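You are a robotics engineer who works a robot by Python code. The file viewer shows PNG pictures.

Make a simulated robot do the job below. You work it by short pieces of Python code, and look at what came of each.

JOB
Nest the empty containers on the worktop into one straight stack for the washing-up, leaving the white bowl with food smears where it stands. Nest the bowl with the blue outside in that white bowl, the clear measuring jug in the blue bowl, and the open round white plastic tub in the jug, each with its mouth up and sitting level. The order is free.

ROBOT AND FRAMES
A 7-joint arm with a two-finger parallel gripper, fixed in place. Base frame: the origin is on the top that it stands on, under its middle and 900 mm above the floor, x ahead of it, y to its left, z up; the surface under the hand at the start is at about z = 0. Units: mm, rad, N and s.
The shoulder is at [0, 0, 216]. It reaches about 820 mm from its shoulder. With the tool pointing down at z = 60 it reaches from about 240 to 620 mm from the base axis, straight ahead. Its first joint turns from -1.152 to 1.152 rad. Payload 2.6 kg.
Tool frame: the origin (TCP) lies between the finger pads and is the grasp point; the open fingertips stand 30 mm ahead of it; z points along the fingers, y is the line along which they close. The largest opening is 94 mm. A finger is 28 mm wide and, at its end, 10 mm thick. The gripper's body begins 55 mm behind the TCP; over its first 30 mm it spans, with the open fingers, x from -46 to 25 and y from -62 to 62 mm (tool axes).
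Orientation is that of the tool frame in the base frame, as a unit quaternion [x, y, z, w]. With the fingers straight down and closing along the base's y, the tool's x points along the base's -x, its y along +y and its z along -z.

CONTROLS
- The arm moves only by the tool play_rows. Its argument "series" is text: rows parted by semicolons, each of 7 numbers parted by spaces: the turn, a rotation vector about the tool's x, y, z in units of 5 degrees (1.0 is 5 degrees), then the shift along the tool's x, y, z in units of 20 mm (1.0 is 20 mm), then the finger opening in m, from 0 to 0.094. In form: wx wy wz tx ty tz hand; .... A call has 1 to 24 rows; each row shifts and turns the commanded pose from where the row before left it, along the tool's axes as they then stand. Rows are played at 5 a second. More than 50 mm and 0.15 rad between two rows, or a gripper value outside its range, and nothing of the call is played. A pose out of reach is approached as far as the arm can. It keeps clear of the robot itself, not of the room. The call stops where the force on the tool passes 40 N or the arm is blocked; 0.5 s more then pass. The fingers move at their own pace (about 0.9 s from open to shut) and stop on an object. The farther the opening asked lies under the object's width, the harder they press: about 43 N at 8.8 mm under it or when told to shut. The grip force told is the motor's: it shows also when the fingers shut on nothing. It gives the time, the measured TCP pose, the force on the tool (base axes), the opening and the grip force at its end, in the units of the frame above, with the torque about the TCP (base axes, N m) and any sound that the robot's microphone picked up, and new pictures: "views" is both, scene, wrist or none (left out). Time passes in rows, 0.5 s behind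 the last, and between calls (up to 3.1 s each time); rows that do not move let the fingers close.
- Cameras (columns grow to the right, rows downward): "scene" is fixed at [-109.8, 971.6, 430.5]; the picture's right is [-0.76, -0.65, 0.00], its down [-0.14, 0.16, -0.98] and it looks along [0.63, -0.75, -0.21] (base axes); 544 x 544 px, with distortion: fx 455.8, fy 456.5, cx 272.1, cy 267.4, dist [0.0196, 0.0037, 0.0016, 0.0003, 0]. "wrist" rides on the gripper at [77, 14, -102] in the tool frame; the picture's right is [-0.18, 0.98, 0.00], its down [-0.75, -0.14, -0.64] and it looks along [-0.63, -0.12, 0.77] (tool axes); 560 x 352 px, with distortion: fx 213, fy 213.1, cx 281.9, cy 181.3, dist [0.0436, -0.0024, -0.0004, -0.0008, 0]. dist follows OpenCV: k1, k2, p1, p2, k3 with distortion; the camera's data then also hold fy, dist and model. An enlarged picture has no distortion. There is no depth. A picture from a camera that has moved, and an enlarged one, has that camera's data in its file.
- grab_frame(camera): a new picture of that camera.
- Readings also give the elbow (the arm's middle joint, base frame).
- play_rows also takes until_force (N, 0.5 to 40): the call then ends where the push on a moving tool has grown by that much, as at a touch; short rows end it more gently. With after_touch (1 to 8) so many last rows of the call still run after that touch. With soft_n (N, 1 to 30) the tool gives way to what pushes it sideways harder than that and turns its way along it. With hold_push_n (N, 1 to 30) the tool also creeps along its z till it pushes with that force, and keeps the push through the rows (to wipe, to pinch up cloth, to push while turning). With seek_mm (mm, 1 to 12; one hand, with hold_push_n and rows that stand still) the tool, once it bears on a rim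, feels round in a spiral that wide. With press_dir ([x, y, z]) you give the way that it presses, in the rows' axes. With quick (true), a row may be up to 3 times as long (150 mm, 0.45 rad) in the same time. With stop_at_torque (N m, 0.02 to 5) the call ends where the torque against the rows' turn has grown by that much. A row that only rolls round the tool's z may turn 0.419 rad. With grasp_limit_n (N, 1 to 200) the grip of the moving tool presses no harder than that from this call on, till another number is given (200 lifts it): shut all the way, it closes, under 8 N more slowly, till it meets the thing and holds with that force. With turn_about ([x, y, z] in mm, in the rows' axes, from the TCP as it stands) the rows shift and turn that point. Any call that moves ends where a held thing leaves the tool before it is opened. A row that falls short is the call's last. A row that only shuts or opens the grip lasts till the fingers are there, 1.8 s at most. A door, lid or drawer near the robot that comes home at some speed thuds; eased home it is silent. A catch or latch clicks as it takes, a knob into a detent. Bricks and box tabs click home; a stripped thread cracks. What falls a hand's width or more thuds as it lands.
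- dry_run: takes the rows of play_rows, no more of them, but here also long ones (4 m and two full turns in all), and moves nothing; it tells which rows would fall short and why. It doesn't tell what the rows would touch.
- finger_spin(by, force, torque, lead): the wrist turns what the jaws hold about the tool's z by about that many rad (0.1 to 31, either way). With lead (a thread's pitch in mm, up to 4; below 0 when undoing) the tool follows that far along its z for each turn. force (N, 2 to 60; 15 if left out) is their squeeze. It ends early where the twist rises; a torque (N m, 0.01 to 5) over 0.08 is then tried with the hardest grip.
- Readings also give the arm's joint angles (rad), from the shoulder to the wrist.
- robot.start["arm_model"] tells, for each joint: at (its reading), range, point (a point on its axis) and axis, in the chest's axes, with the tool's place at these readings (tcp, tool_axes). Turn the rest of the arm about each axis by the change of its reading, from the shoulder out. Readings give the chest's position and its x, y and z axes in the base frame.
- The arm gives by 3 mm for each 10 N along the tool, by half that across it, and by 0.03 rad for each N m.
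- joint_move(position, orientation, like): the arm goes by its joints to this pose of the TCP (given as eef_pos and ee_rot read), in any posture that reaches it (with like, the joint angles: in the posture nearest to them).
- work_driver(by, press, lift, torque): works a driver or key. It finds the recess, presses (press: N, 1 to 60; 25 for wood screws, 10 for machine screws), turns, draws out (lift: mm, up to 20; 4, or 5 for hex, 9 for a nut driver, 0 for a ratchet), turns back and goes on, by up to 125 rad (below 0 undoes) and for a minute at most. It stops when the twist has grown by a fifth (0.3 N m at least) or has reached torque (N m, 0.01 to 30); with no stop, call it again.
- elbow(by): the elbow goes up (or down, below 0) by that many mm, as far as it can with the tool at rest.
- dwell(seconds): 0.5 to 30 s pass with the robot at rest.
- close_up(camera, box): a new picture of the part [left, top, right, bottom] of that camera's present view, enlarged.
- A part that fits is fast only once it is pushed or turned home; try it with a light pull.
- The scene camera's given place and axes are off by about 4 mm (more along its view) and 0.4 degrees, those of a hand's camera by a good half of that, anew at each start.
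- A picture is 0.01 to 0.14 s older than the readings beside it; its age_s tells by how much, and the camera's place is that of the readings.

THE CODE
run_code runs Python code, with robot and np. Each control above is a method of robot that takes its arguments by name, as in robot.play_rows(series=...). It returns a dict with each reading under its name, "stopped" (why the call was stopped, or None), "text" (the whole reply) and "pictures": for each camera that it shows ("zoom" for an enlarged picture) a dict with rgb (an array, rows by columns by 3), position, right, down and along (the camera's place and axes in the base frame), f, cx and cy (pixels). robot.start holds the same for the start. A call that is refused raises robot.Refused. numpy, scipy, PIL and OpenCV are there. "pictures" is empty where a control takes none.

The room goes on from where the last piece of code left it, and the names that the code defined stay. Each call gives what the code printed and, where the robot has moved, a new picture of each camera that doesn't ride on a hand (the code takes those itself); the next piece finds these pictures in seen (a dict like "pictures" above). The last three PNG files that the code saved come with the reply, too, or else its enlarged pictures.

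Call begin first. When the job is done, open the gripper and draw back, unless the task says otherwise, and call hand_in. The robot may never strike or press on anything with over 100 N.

Request:
begin()

```text
The code runs in /workdir/runs/start0.
t: 0.0
eef_pos: [313.1, 159.2, 365.6]
ee_rot: [0.001, 1.0, 0.0, 0.0]
force: [0.8, -0.2, -0.3]
ft_torque: [-0.02, 0.01, 0.02]
width: 93.8
gripper_force: 0.0
joint angles: [-0.45, 0.049, 0.016, 1.477, -0.649, 1.976, -0.183]
elbow: [40.1, 15.6, 523.6]
chest position: [0.5, -0.6, 215.3]
chest axes: [[1.0, 0.0, 0.0], [0.0, 1.0, 0.0], [0.0, 0.0, 1.0]]
at 0 s; pictures: scene
```

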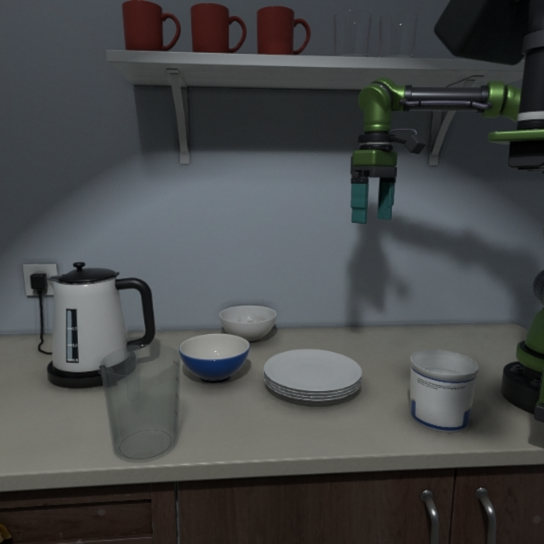

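```python
print(robot.start.keys())
print(robot.start['arm_model'])
from PIL import Image
r=robot.grab_frame(camera='wrist')
print(r['text'])
p=r['pictures']['wrist']
print({k:v for k,v in p.items() if k!='rgb'})
Image.fromarray(p['rgb']).resize((1120,704),Image.LANCZOS).save('w.png')
s=robot.start['pictures']['scene']
print({k:v for k,v in s.items() if k!='rgb'})
r=robot.close_up(camera='scene',box=[80,280,300,500])
print({k:v for k,v in r['pictures']['zoom'].items() if k!='rgb'}, r['pictures']['zoom']['rgb'].shape)
Image.fromarray(r['pictures']['zoom']['rgb']).save('z1.png')
r=robot.close_up(camera='scene',box=[370,310,520,460])
Image.fromarray(r['pictures']['zoom']['rgb']).save('z2.png')
```

```text
dict_keys(['stopped', 'text', 't', 'eef_pos', 'ee_rot', 'force', 'ft_torque', 'width', 'gripper_force', 'joint angles', 'elbow', 'chest position', 'chest axes', 'pictures', 'arm_model'])
{'at': [-0.45082, 0.04922, 0.01518, 1.47637, -0.64961, 1.97554, -0.18274], 'range': [[-1.11701, 1.11701], [-1.46608, 2.05949], [-2.56563, 2.56563], [0.03491, 2.56563], [-2.86234, 2.86234], [-2.86234, 2.86234], [-3.00197, 3.00197]], 'point': [[0.0, 0.0, -116.0], [0.0, 0.0, 0.0], [4.1, 2.0, 92.9], [38.5, 19.1, 308.3], [126.0, 63.1, 340.5], [314.1, 157.7, 350.0], [314.1, 157.7, 285.0]], 'axis': [[0.0, 0.0, -1.0], [-0.4357, 0.9001, 0.0], [0.0443, 0.0215, 0.9988], [-0.4494, 0.8934, 0.0007], [0.8925, 0.4489, 0.0451], [0.1575, 0.8515, -0.5001], [0.0001, 0.0, -1.0]], 'slides': [False, False, False, False, False, False, False], 'tcp': [314.1, 157.7, 150.0], 'tool_axes': [[-1.0, 0.0, -0.0001], [0.0, 1.0, 0.0], [0.0001, 0.0, -1.0]]}
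taken
{'position': array([236. , 173.4, 467.4]), 'right': array([0.1843, 0.9829, 0.0011]), 'down': array([ 0.7537, -0.1421,  0.6417]), 'along': array([ 0.631 , -0.1175, -0.7669]), 'f': 213.0, 'cx': 281.9, 'cy': 181.3, 'fy': 213.1, 'dist': array([ 0.0436, -0.0024, -0.0004, -0.0008,  0.    ]), 'model': 'radial', 'age_s': 0.025}
{'position': array([-109.8,  971.6,  430.5]), 'right': array([-0.7632, -0.6461,  0.    ]), 'down': array([-0.1361,  0.1607, -0.9776]), 'along': array([ 0.6317, -0.7461, -0.2106]), 'f': 455.8, 'cx': 272.1, 'cy': 267.4, 'fy': 456.5, 'dist': array([0.0196, 0.0037, 0.0016, 0.0003, 0.    ]), 'model': 'radial', 'age_s': 0.021}
{'position': array([-109.8,  971.6,  430.5]), 'right': array([-0.7632, -0.6461,  0.    ]), 'down': array([-0.1361,  0.1607, -0.9776]), 'along': array([ 0.6317, -0.7461, -0.2106]), 'f': 1130.3, 'cx': 474.7, 'cy': -29.2, 'age_s': 0.021} (544, 544, 3)
at 0 s; pictures: w.png, z1.png, z2.png
```

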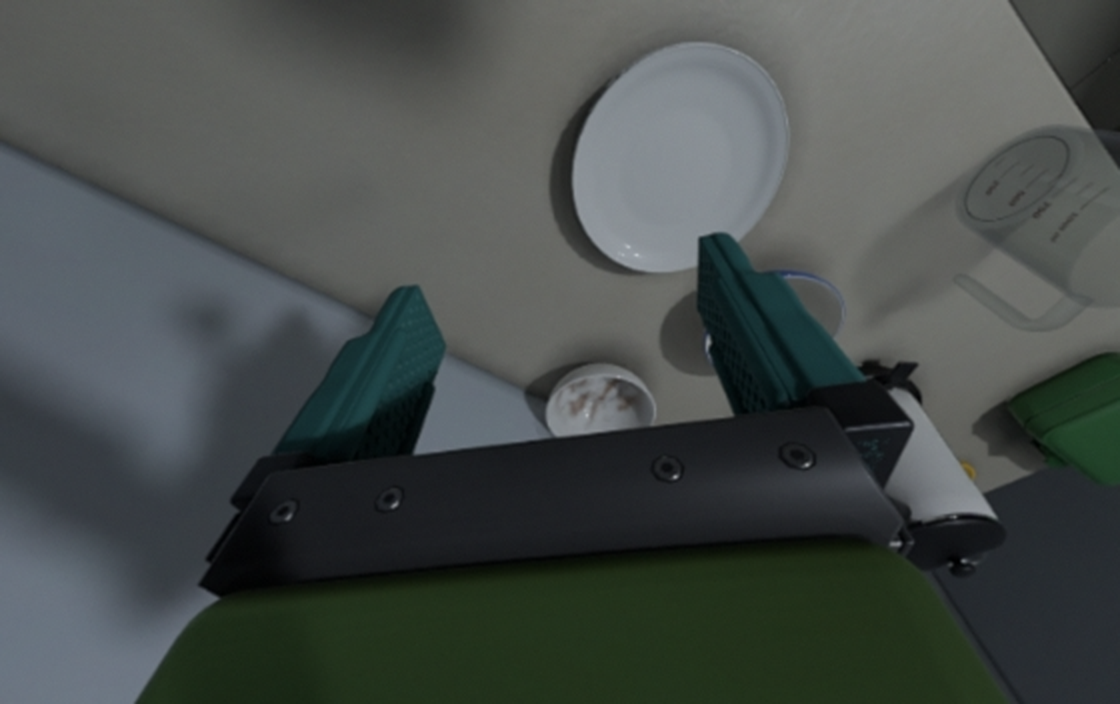

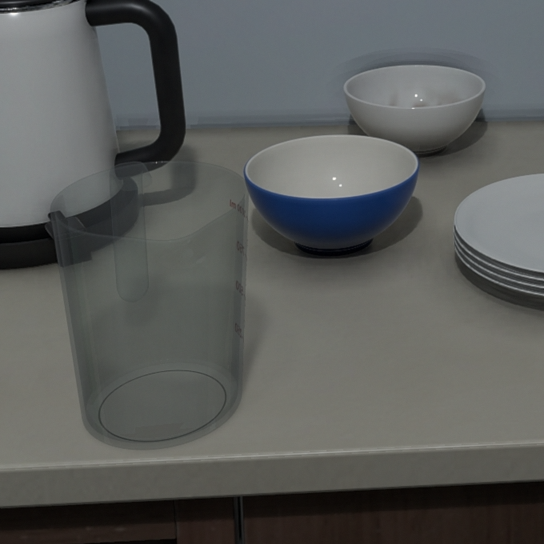

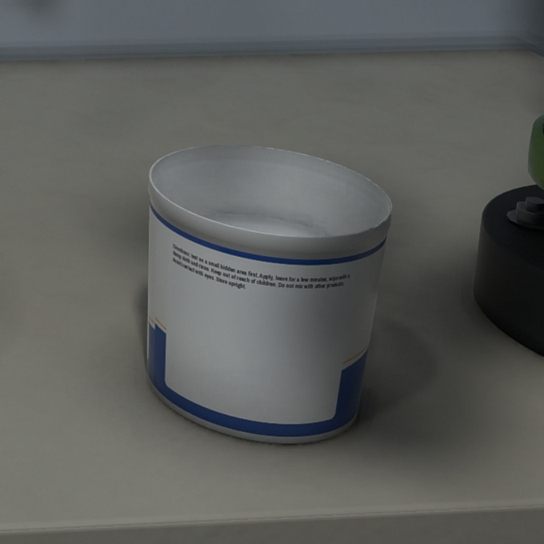

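```python
import cv2
from scipy.spatial.transform import Rotation as Rot
from scipy.optimize import least_squares
from PIL import Image, ImageDraw
def cam(p): 
    return {k:v for k,v in p.items() if k!='rgb'}
def proj(p,P):
    P=np.atleast_2d(np.array(P,float))
    d=P-p['position']
    x=d@p['right']; y=d@p['down']; z=d@p['along']
    x=x/z;y=y/z
    if 'dist' in p and p.get('dist') is not None:
        k1,k2,p1,p2,k3=p['dist']; r2=x*x+y*y
        f=1+k1*r2+k2*r2**2+k3*r2**3
        x,y=x*f+2*p1*x*y+p2*(r2+2*x*x), y*f+p1*(r2+2*y*y)+2*p2*x*y
    return np.stack([p['f']*x+p['cx'],p.get('fy',p['f'])*y+p['cy']],1)
def ray(p,uv):
    uv=np.atleast_2d(np.array(uv,float))
    K=np.array([[p['f'],0,p['cx']],[0,p.get('fy',p['f']),p['cy']],[0,0,1]])
    D=np.array(p['dist'],float) if p.get('dist') is not None else np.zeros(5)
    n=cv2.undistortPoints(uv.reshape(-1,1,2),K,D).reshape(-1,2)
    d=n[:,:1]*p['right']+n[:,1:]*p['down']+p['along']
    return d/np.linalg.norm(d,axis=1,keepdims=True)
def atz(p,uv,z=0):
    d=ray(p,uv); t=(z-p['position'][2])/d[:,2]
    return p['position']+d*t[:,None]
def save(p,name,s=1):
    im=Image.fromarray(p['rgb'] if isinstance(p,dict) else p)
    if s!=1: im=im.resize((int(im.width*s),int(im.height*s)),Image.LANCZOS)
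    im.save(name)
def zoom(c,box):
    return robot.close_up(camera=c,box=box)['pictures']['zoom']
S0=robot.start['pictures']['scene']
W0=p
Zw=zoom('scene',[205,280,295,370]); save(Zw,'z1.png',1.6)
Zb=zoom('scene',[170,310,260,400]); save(Zb,'z2.png',1.6)
Zj=zoom('scene',[75,335,205,465]); save(Zj,'z3.png',1.6)
print(atz(S0,[[248,340],[215,378],[145,442],[442,420],[313,390],[90,378],[0,334],[500,324],[0,477],[540,449]]))
```

```text
[[ 6.55493367e+02  1.63897761e+02 -5.68434189e-14]
 [ 5.59071526e+02  3.67996070e+02  0.00000000e+00]
 [ 4.75698827e+02  5.97506991e+02  0.00000000e+00]
 [ 1.34775839e+02  2.21530403e+02  0.00000000e+00]
 [ 3.70451543e+02  2.78159438e+02  0.00000000e+00]
 [ 7.61331873e+02  5.36697370e+02 -5.68434189e-14]
 [ 1.19347243e+03  5.54995882e+02  0.00000000e+00]
 [ 1.97123590e+02 -3.92026447e+02  0.00000000e+00]
 [ 5.62827033e+02  7.78673991e+02  0.00000000e+00]
 [-1.18155761e+01  2.04800562e+02  0.00000000e+00]]
at 0 s; pictures: z1.png, z2.png, z3.png
```

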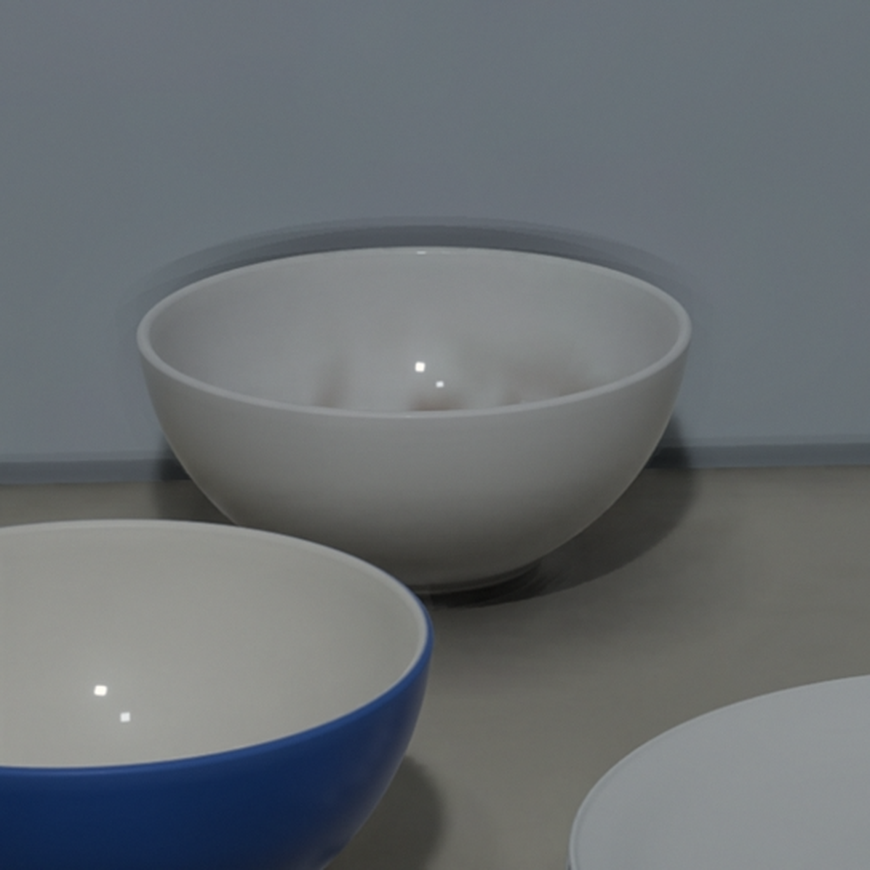

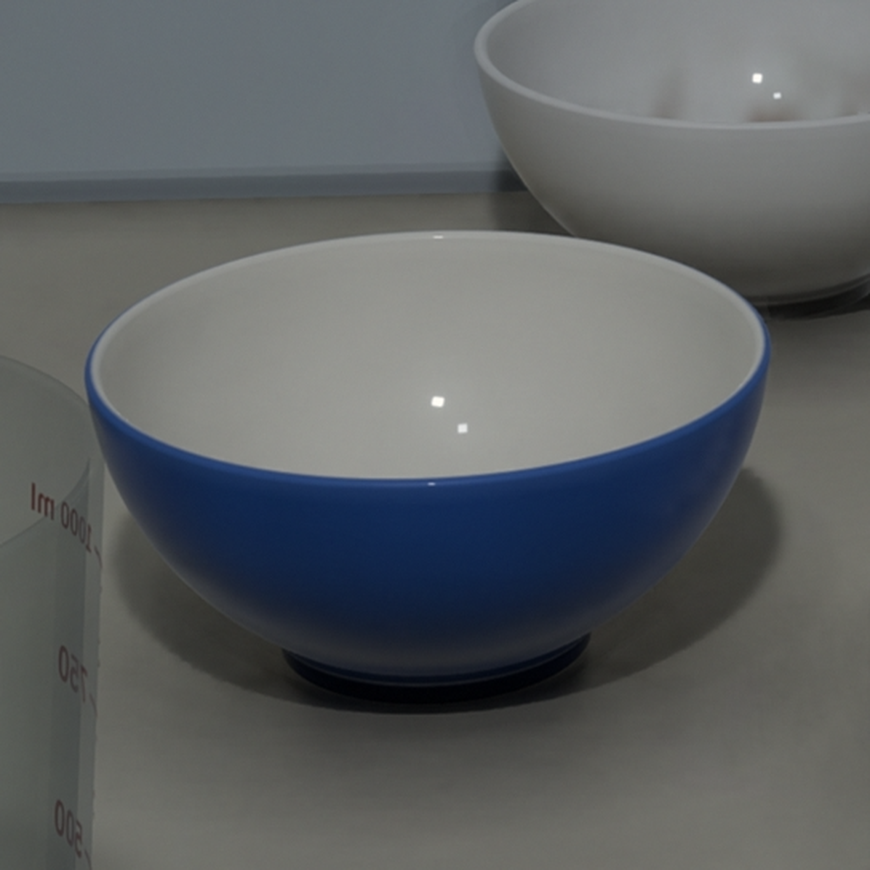

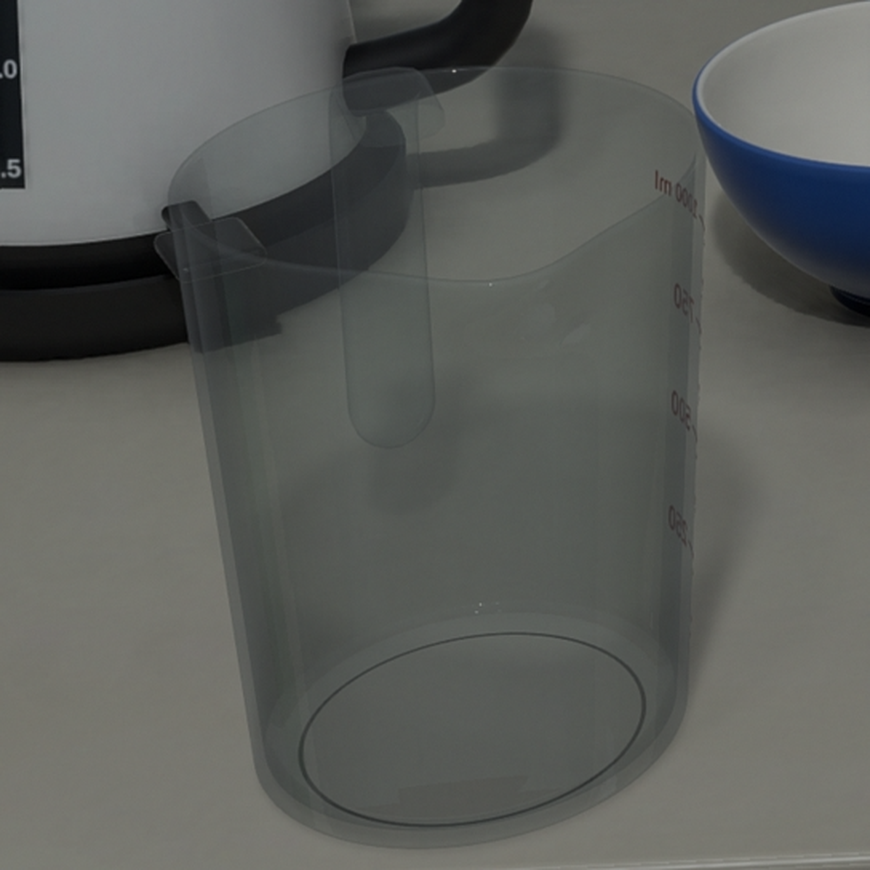

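```python
def circ(c,r,z,n=720):
    a=np.linspace(0,2*np.pi,n,endpoint=False)
    return np.stack([c[0]+r*np.cos(a),c[1]+r*np.sin(a),np.full(n,z)],1)
def cres(p,uv,c,r,z):
    # signed pixel distance approx
    uv=np.array(uv,float)
    q=proj(p,circ(c,r,z,1440))
    d=np.linalg.norm(uv[:,None]-q[None],axis=2); i=d.argmin(1)
    t=q[(i+1)%len(q)]-q[i-1]; t/=np.linalg.norm(t,axis=1,keepdims=True)
    e=uv-q[i]
    return e[:,0]*t[:,1]-e[:,1]*t[:,0]
def fit2(p,rim,foot,x0,s=1.6):
    rim=(np.array(rim)+.5)/s-.5; foot=(np.array(foot)+.5)/s-.5
    f=lambda x: np.r_[cres(p,rim,x[:2],x[2],x[3]),cres(p,foot,x[:2],x[4],0)]
    r=least_squares(f,x0,diff_step=1e-4); return r.x.round(1),np.abs(r.fun).max().round(2)
print('white',fit2(Zw,[(137,335),(420,247),(691,328),(420,417),(200,392),(600,393),(250,267),(600,266)],[(430,595),(480,590),(530,572)],[680,135,70,60,30]))
print('blue',fit2(Zb,[(85,372),(437,231),(770,345),(432,484),(200,460),(650,447),(200,270),(650,254)],[(285,658),(435,703),(588,642),(340,692),(540,683)],[580,340,70,60,30]))
print('jug',fit2(Zj,[(168,200),(230,127),(330,87),(455,68),(600,76),(690,115),(260,262),(340,274)],[(255,775),(300,828),(420,849),(560,820),(660,750),(687,700)],[480,595,60,150,50]))
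Zt=zoom('scene',[395,340,495,440]); save(Zt,'z1.png',1.6)
print(atz(W0,[[0,72],[272,200],[130,130]]))
print(atz(W0,[[504,0],[550,73]]))
```

```text
white (array([672.7, 145. ,  74.4,  62.4,  36.7]), np.float64(0.85))
blue (array([567.4, 359.4,  73.7,  67. ,  34. ]), np.float64(2.12))
jug (array([473.9, 597.6,  58.7, 143.5,  50.4]), np.float64(2.12))
[[ 2.54797351e+02 -3.75489948e+02  5.68434189e-14]
 [ 6.88858278e+02  5.78945250e+01 -5.68434189e-14]
 [ 4.01780811e+02 -2.17548111e+02  0.00000000e+00]]
[[3.12436937e+02 5.24796179e+02 0.00000000e+00]
 [4.49490599e+02 6.59628095e+02 5.68434189e-14]]
at 0 s; pictures: z1.png
```

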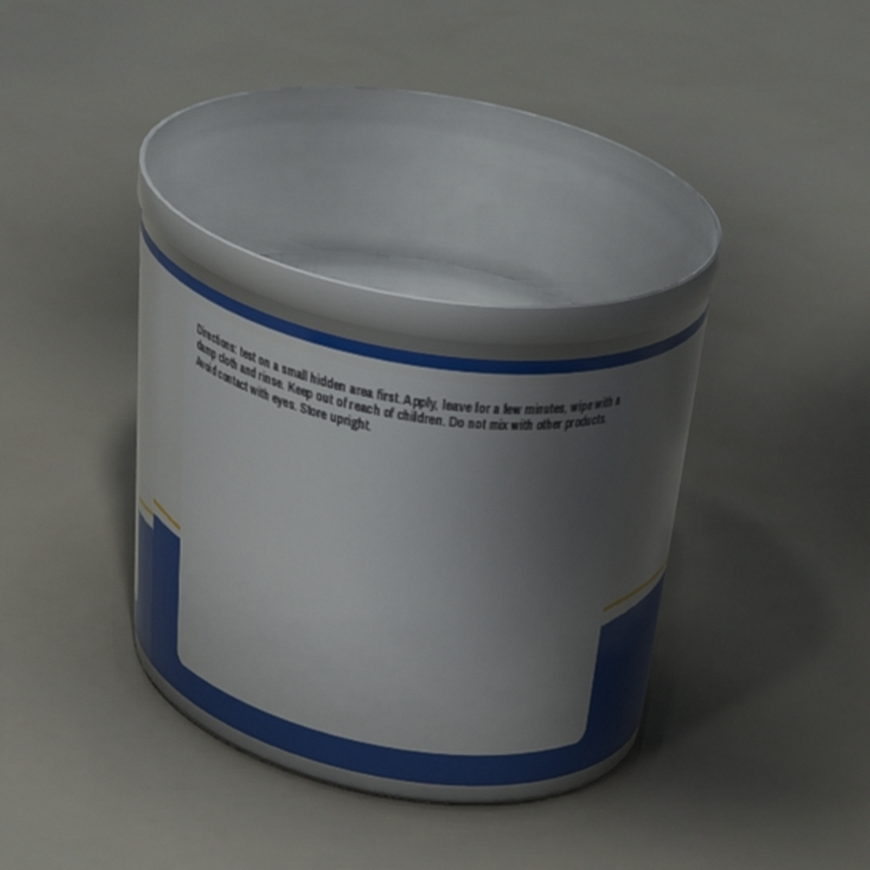

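```python
print('tub',fit2(Zt,[(139,160),(200,103),(330,86),(500,107),(650,160),(721,238),(670,293),(540,309),(350,288),(200,230)],[(136,655),(200,732),(330,785),(480,803),(600,782),(640,740)],[135,220,50,100,45]))
state={'pos':np.array(robot.start['eef_pos']),'q':np.array(robot.start['ee_rot']),'hand':0.094,'last':robot.start}
def upd(r):
    if 'eef_pos' in r:
        state['pos']=np.array(r['eef_pos']); state['q']=np.array(r['ee_rot']); state['last']=r
    return r
def curR(): return Rot.from_quat(state['q'])
def mkrows(p0,R0,p1,R1,hand,step=25,astep=0.1,n=None,ease=False):
    p0=np.array(p0,float);p1=np.array(p1,float)
    rv=(R0.inv()*R1).as_rotvec()
    if n is None: n=int(max(1,np.ceil(np.linalg.norm(p1-p0)/step),np.ceil(np.linalg.norm(rv)/astep)))
    ts=np.linspace(0,1,n+1)
    if ease: ts=(1-np.cos(np.pi*ts))/2
    rows=[]
    for a,b in zip(ts[:-1],ts[1:]):
        Ra=R0*Rot.from_rotvec(rv*a)
        t=Ra.inv().apply((p1-p0)*(b-a))/20
        w=rv*(b-a)/np.radians(5)
        rows.append(list(w)+list(t)+[hand])
    return rows
def ser(rows): return '; '.join(' '.join('%.5f'%v for v in r) for r in rows)
def brief(r):
    R=Rot.from_quat(r['ee_rot']).as_matrix()
    print('t',r['t'],'pos',r['eef_pos'],'z',R[:,2].round(3),'y',R[:,1].round(3),'F',r['force'],'T',r['ft_torque'],'w',r['width'],'g',r['gripper_force'],'stop',r['stopped'])
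    for l in r['text'].split('\n'):
        if any(k in l.lower() for k in ['sound','heard','short','click','thud','micro']): print('   !',l)
def goto(p1,R1=None,hand=None,step=25,astep=0.1,quiet=False,**kw):
    if R1 is None: R1=curR()
    if hand is not None: state['hand']=hand
    rows=mkrows(state['pos'],curR(),p1,R1,state['hand'],step,astep)
    for i in range(0,len(rows),24):
        r=upd(robot.play_rows(series=ser(rows[i:i+24]),**kw))
        if r['stopped']: break
    if not quiet: brief(r)
    return r
def dry(way,p0=None,R0=None):
    p0=state['pos'] if p0 is None else p0; R0=curR() if R0 is None else R0
    rows=[]
    for p1,R1 in way:
        rows+=mkrows(p0,R0,p1,R1,state['hand'],n=1); p0,R0=p1,R1
    return robot.dry_run(series=ser(rows))
def ori(az,tilt,roll=0):
    # fingers lean 'tilt' deg from straight down toward azimuth az; roll about tool z; roll 0: closing tangential, camera on the near (robot) side / below
    R=Rot.from_euler('z',az,degrees=True)*Rot.from_euler('y',-tilt,degrees=True)*Rot.from_quat([0,1,0,0])*Rot.from_euler('z',roll,degrees=True)
    return R
print(ori(0,30).as_matrix().round(2))
print(robot.dry_run(series='0 0 0 0 0 0 0.094')['text'])
print(dry([([673,145,150],ori(12,0))])['text'])
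```

```text
tub (array([142.2, 215.4,  54. , 104.7,  49. ]), np.float64(2.01))
[[-0.87  0.    0.5 ]
 [ 0.    1.    0.  ]
 [-0.5   0.   -0.87]]
every row is in reach
would fall short: row 1 (row 1: the arm is stretched; short by 115.0 mm and 0.07 rad; no clear posture reaches the last pose from here)
at 0 s; pictures: scene
```

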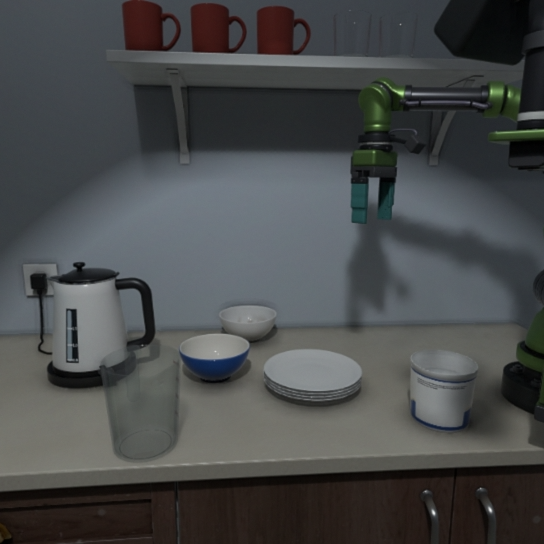

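```python
AM=robot.start['arm_model']; CH=np.array(robot.start['chest position'])
q0=np.array(AM['at']); rng=np.array(AM['range']); PT=np.array(AM['point']); AX=np.array(AM['axis']); AX/=np.linalg.norm(AX,axis=1,keepdims=True)
T0=np.array(AM['tcp']); R00=Rot.from_matrix(np.array(AM['tool_axes']).T)
def fk(q,full=False):
    R=Rot.identity(); t=np.zeros(3); pts=[]
    for i in range(7):
        pts.append(R.apply(PT[i])+t+CH)
        Ri=Rot.from_rotvec(AX[i]*(q[i]-q0[i]))
        t=t+R.apply(PT[i]-Ri.apply(PT[i])); R=R*Ri
    p=R.apply(T0)+t+CH
    return (p,R*R00,np.array(pts)) if full else (p,R*R00)
def ik(p,R,qs=None):
    qs=np.array(state['last']['joint angles']) if qs is None else np.array(qs)
    qs=np.clip(qs,rng[:,0]+1e-3,rng[:,1]-1e-3)
    def f(q):
        a,b=fk(q); return np.r_[a-p,200*(b*R.inv()).as_rotvec(),0.5*(q-qs)]
    r=least_squares(f,qs,bounds=(rng[:,0],rng[:,1]))
    return r.x.round(3),round(float(np.linalg.norm(r.fun[:6])),2)
print(fk(q0,True))
way=[([190,250,300],ori(52,-20))]
print(ik(*way[0])); print(dry(way)['text'])
r=goto(*way[0],step=35,astep=0.12)
print(r['text'])
def wr(name='w.png',s=2):
    p=robot.grab_frame(camera='wrist')['pictures']['wrist']
    if name: save(p,name,s)
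    return p
W1=wr()
```

```text
(array([314.6, 157.1, 365.3]), Rotation.from_matrix(array([[-9.99999995e-01,  0.00000000e+00,  9.99999998e-05],
                            [ 0.00000000e+00,  1.00000000e+00,  0.00000000e+00],
                            [-9.99999998e-05,  0.00000000e+00, -9.99999995e-01]])), array([[ 5.000e-01, -6.000e-01,  9.930e+01],
       [ 5.000e-01, -6.000e-01,  2.153e+02],
       [ 4.600e+00,  1.400e+00,  3.082e+02],
       [ 3.900e+01,  1.850e+01,  5.236e+02],
       [ 1.265e+02,  6.250e+01,  5.558e+02],
       [ 3.146e+02,  1.571e+02,  5.653e+02],
       [ 3.146e+02,  1.571e+02,  5.003e+02]]))
(array([-0.681,  0.151,  0.271,  1.61 , -0.773,  2.154, -0.7  ]), 0.0)
every row is in reach
t 2.3 pos [190.8, 249.1, 300.3] z [-0.211 -0.276 -0.938] y [-0.789  0.614 -0.003] F [0.4, -0.1, -0.4] T [0.02, -0.01, -0.01] w 93.8 g 0.2 stop None
t: 2.3
eef_pos: [190.8, 249.1, 300.3]
ee_rot: [-0.432, 0.884, -0.079, -0.158]
force: [0.4, -0.1, -0.4]
ft_torque: [0.02, -0.01, -0.01]
width: 93.8
gripper_force: 0.2
joint angles: [-0.679, 0.15, 0.267, 1.613, -0.78, 2.161, -0.712]
elbow: [49.0, 53.5, 518.1]
joints allow a turn about the tool's z of: [3.665, -2.269]
chest position: [0.5, -0.6, 215.3]
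chest axes: [[1.0, 0.0, 0.0], [0.0, 1.0, 0.0], [0.0, 0.0, 1.0]]
at 2 s; pictures: scene, w.png
```

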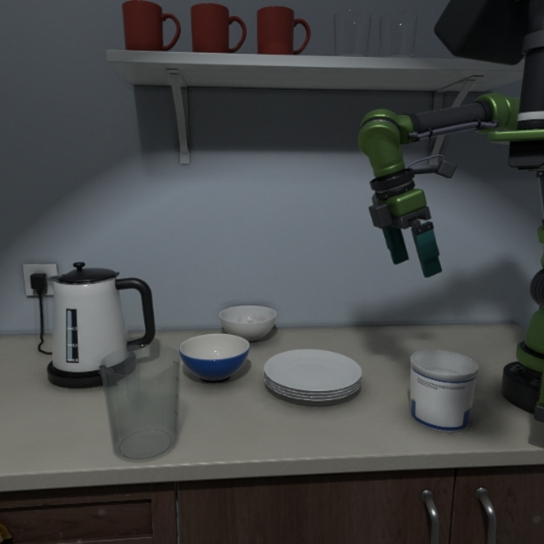

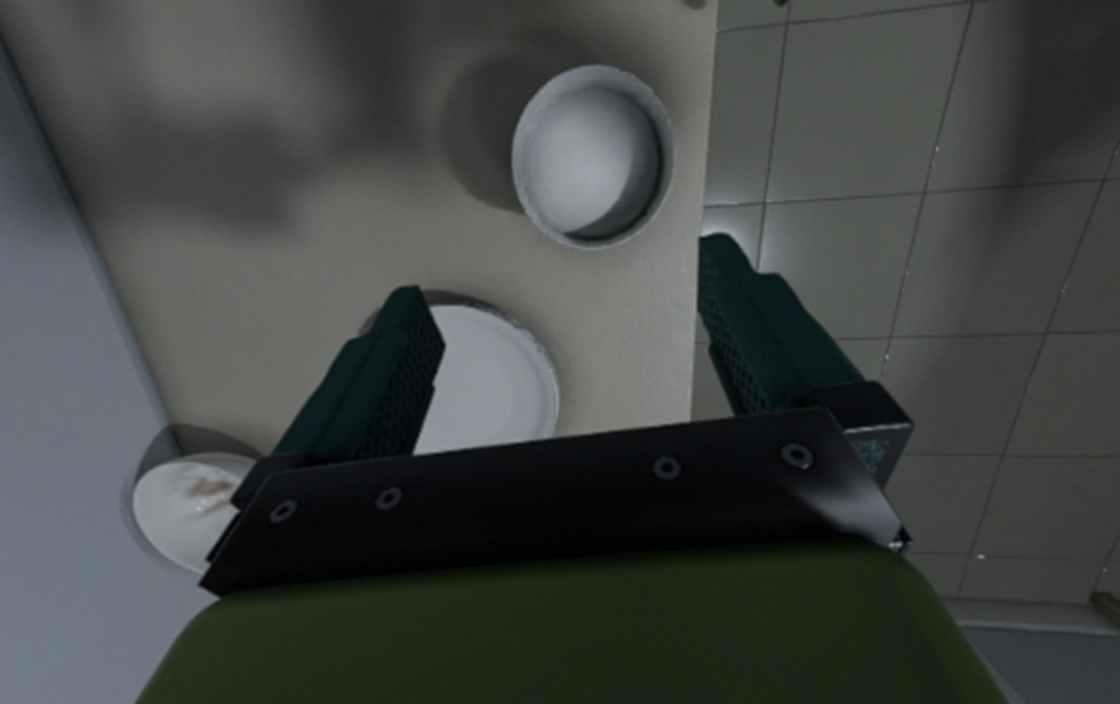

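```python
Wt=zoom('wrist',[240,22,350,132]); save(Wt,'z1.png',1.6); print(Wt['rgb'].shape,cam(Wt))
way=[([470,430,300],ori(45,10))]
print(ik(*way[0])); print(dry(way)['text'])
r=goto(*way[0],step=35,astep=0.12)
W2=wr()
```

```text
(350, 560, 3) {'position': array([155.5, 230.1, 423.3]), 'right': array([-0.6693,  0.74  , -0.0666]), 'down': array([0.6815, 0.647 , 0.3419]), 'along': array([ 0.2962,  0.1834, -0.9374]), 'f': 699.1, 'cx': 237.3, 'cy': 510.5, 'age_s': 0.048}
(array([-0.701,  1.044,  0.403,  0.179, -1.049,  2.027, -0.686]), 30.33)
would fall short: row 1 (row 1: the arm is stretched; short by 66.0 mm and 0.105 rad; no clear posture reaches the last pose from here; it does with the tool turned by [0.367, -0.367, 0.0] rad about the base axes)
t 4.6 pos [413.0, 391.4, 301.3] z [ 0.051  0.054 -0.997] y [-0.725  0.689  0.001] F [-0.8, 0.1, 0.7] T [-0.01, -0.02, -0.01] w 93.8 g 0.1 stop None
   ! out of reach, approached as far as the arm can: row 9 (row 9: the arm is stretched; short by 35.0 mm and 0.052 rad)
at 5 s; pictures: scene, z1.png, w.png
```

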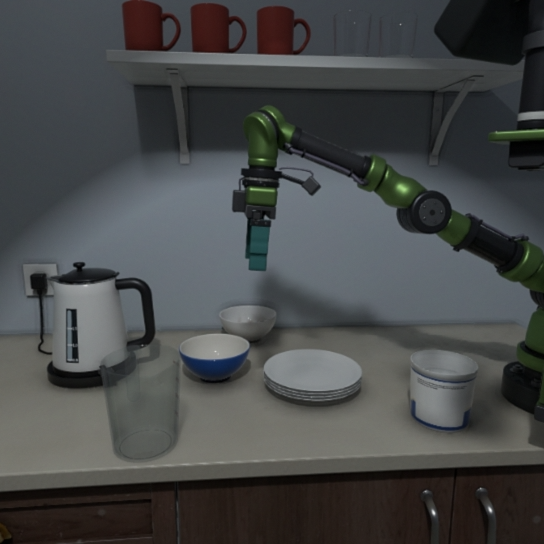

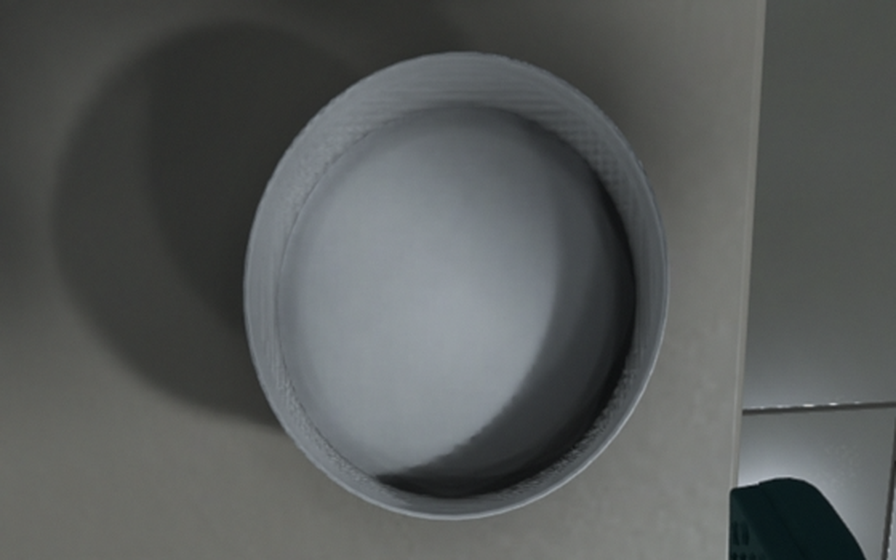

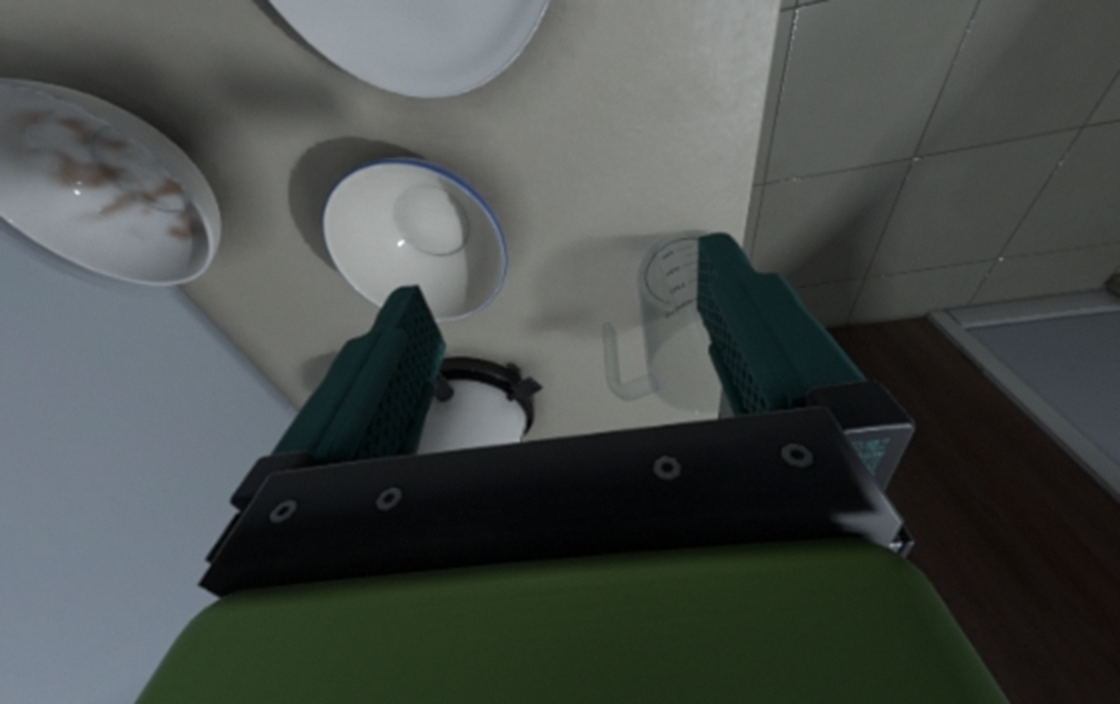

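```python
print(state['last']['joint angles'], np.linalg.norm(fk(np.array(state['last']['joint angles']),True)[2][5]-CH))
def safe(p1,R1=None,**kw):
    R1=curR() if R1 is None else R1
    t=dry([(p1,R1)])['text']
    if 'every row is in reach' not in t:
        print('NOT MOVED:',t); return None
    return goto(p1,R1,**kw)
r=safe([450,540,300],ori(50,35),step=30,astep=0.1)
W3=wr()
```

```text
[-0.745, 0.997, 0.113, 0.201, -0.998, 2.384, -0.939] 622.5363402088094
NOT MOVED: would fall short: row 1 (row 1: the arm is stretched; short by 143.0 mm and 0.506 rad; no clear posture reaches the last pose from here; it does with the tool turned by [0.401, -0.332, 0.0] rad about the base axes)
at 5 s; pictures: scene, w.png
```

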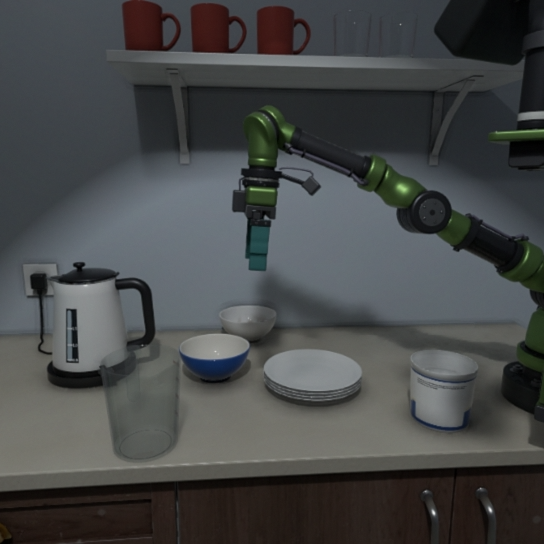

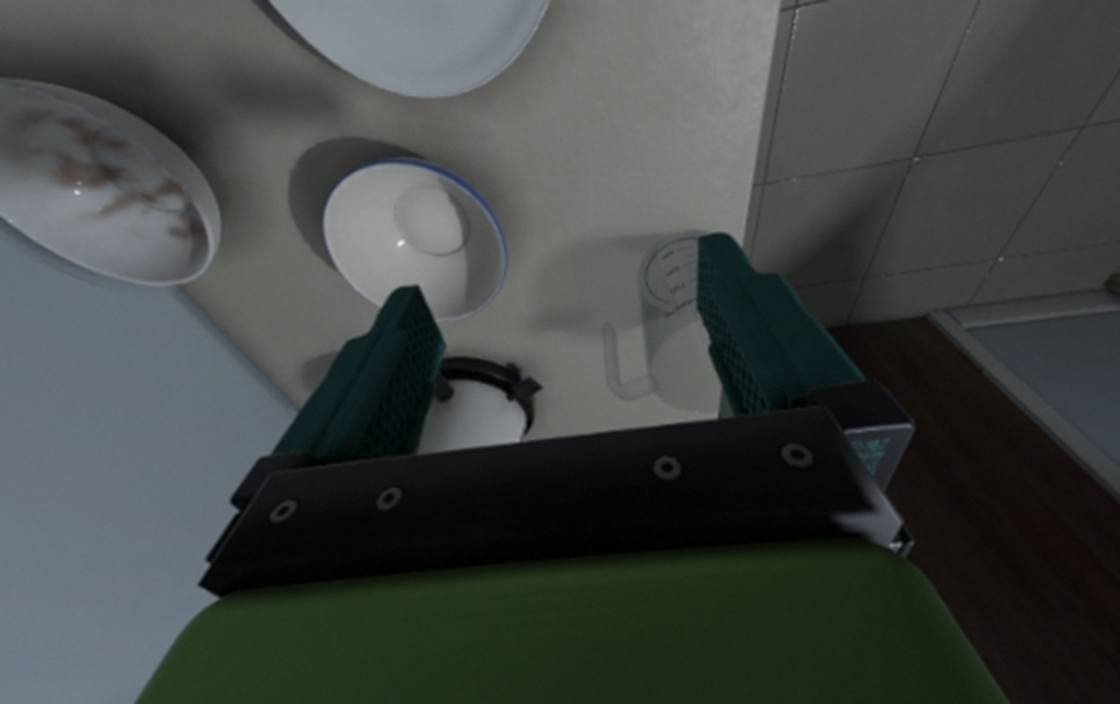

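```python
def wdist(p,R): return round(float(np.linalg.norm(np.array(p)-200*R.as_matrix()[:,2]-CH)),1)
P=[430,535,250];R=ori(52,35)
print(wdist(P,R),ik(P,R))
print(dry([([400,390,290],ori(46,15)),(P,R)])['text'])
r=safe([400,390,290],ori(46,15),step=30)
r=safe(P,R,step=30,astep=0.1)
W3=wr()
```

```text
605.3 (array([-0.762,  0.932,  0.393,  0.65 , -0.691,  1.159, -0.21 ]), 0.01)
every row is in reach
t 5.5 pos [399.1, 390.1, 290.3] z [ 0.187  0.185 -0.965] y [-0.718  0.696 -0.006] F [0.8, -0.5, -0.4] T [0.0, -0.03, 0.01] w 93.8 g 0.0 stop None
t 7.3 pos [430.0, 536.2, 250.4] z [ 0.349  0.448 -0.823] y [-0.788  0.616  0.002] F [0.3, -0.6, -0.3] T [0.04, -0.01, 0.01] w 93.8 g 0.1 stop None
at 7 s; pictures: scene, w.png
```

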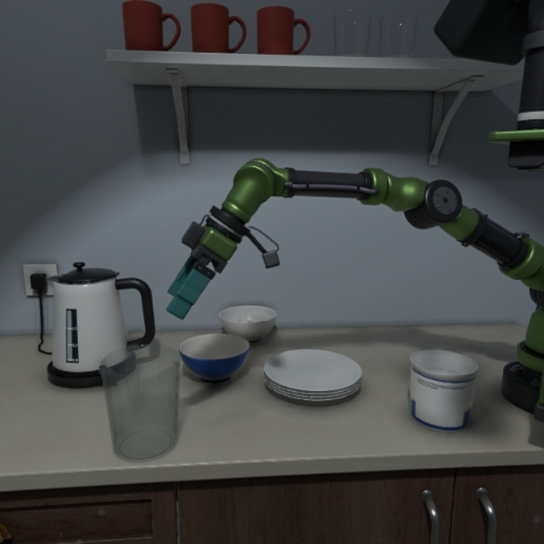

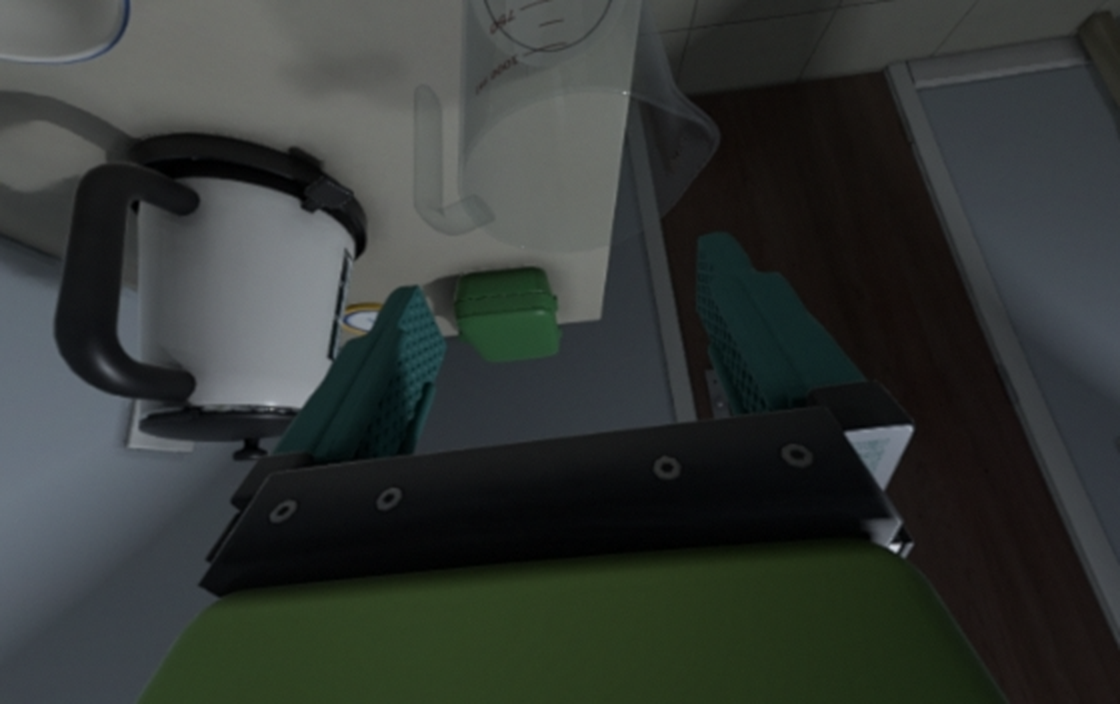

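```python
def enh(p,name,s=1.6,lo=1,hi=99):
    a=p['rgb'].astype(float); l,h=np.percentile(a,[lo,hi])
    save(np.clip((a-l)/(h-l)*255,0,255).astype(np.uint8),name,s)
Wj1=zoom('wrist',[180,0,380,125]); enh(Wj1,'z1.png',2)
Wf=zoom('wrist',[160,120,300,200]); save(Wf,'z2.png',1.2)
P=[405,505,200];R=ori(52,22)
print(wdist(P,R))
r=safe(P,R,step=20,astep=0.1)
W4=wr()
```

```text
597.3
t 8.6 pos [405.9, 502.9, 200.1] z [ 0.236  0.3   -0.924] y [-0.787  0.617 -0.   ] F [-0.3, -0.2, 0.3] T [-0.01, 0.01, -0.02] w 93.8 g 0.1 stop None
at 9 s; pictures: scene, z1.png, z2.png, w.png
```

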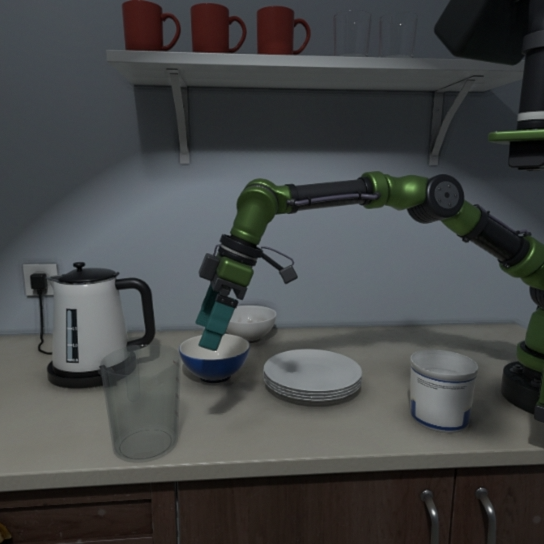

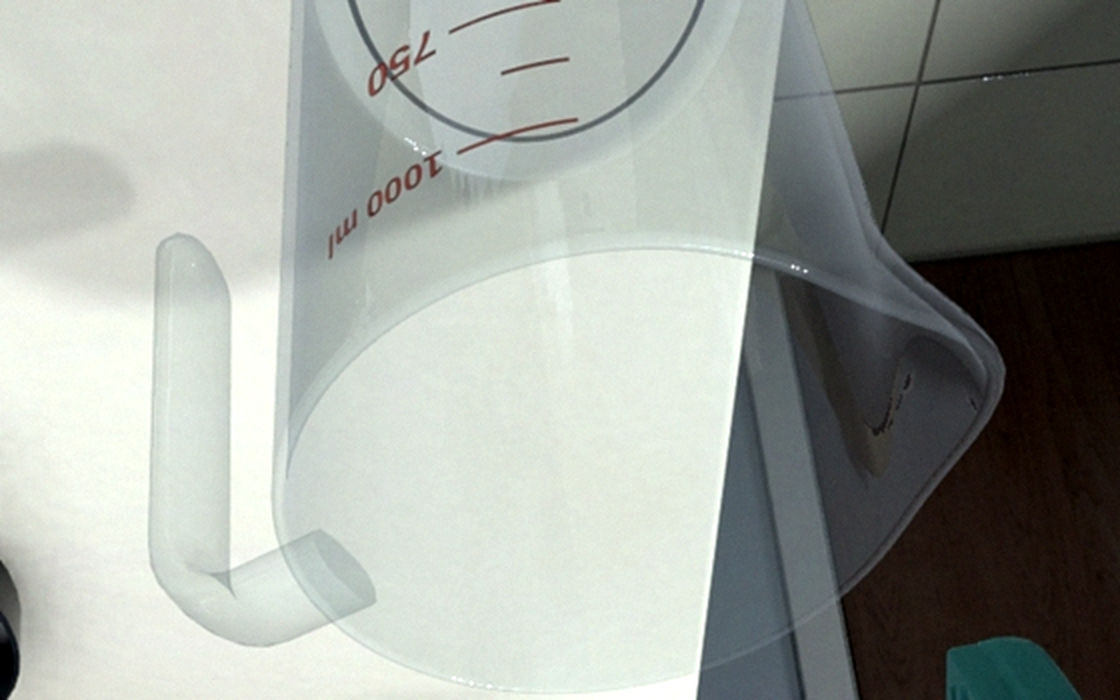

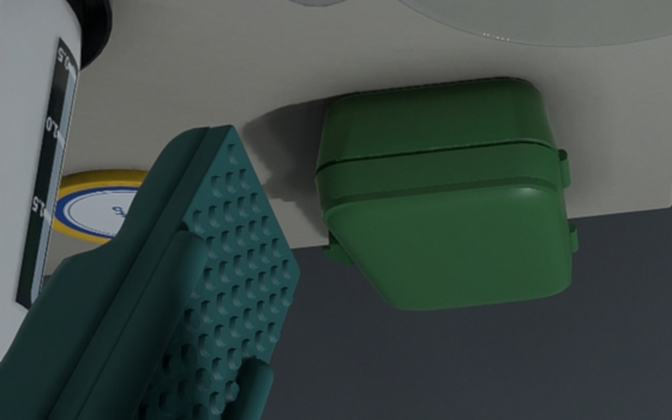

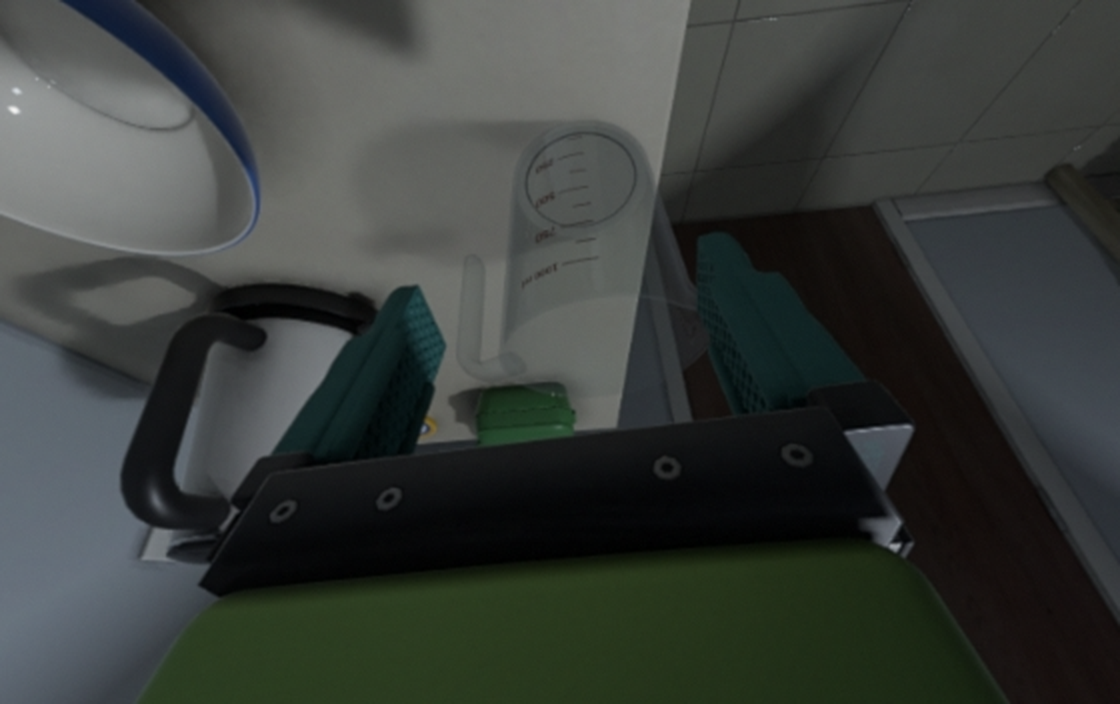

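```python
Wj2=zoom('wrist',[180,55,410,200]); enh(Wj2,'z1.png',2)
P=[480,340,200];R=ori(36,10)
print(wdist(P,R))
r=safe(P,R,step=25,astep=0.1)
W5=wr(None)
Wb1=zoom('wrist',[180,30,400,168]); save(Wb1,'z2.png',2)
save(W5,'w.png',2)
```

```text
582.5
t 10.7 pos [480.0, 337.3, 200.3] z [ 0.135  0.1   -0.986] y [-0.588  0.809  0.002] F [-0.1, -0.4, 0.0] T [-0.01, -0.02, -0.01] w 93.8 g 0.0 stop None
at 11 s; pictures: scene, z1.png, z2.png, w.png
```

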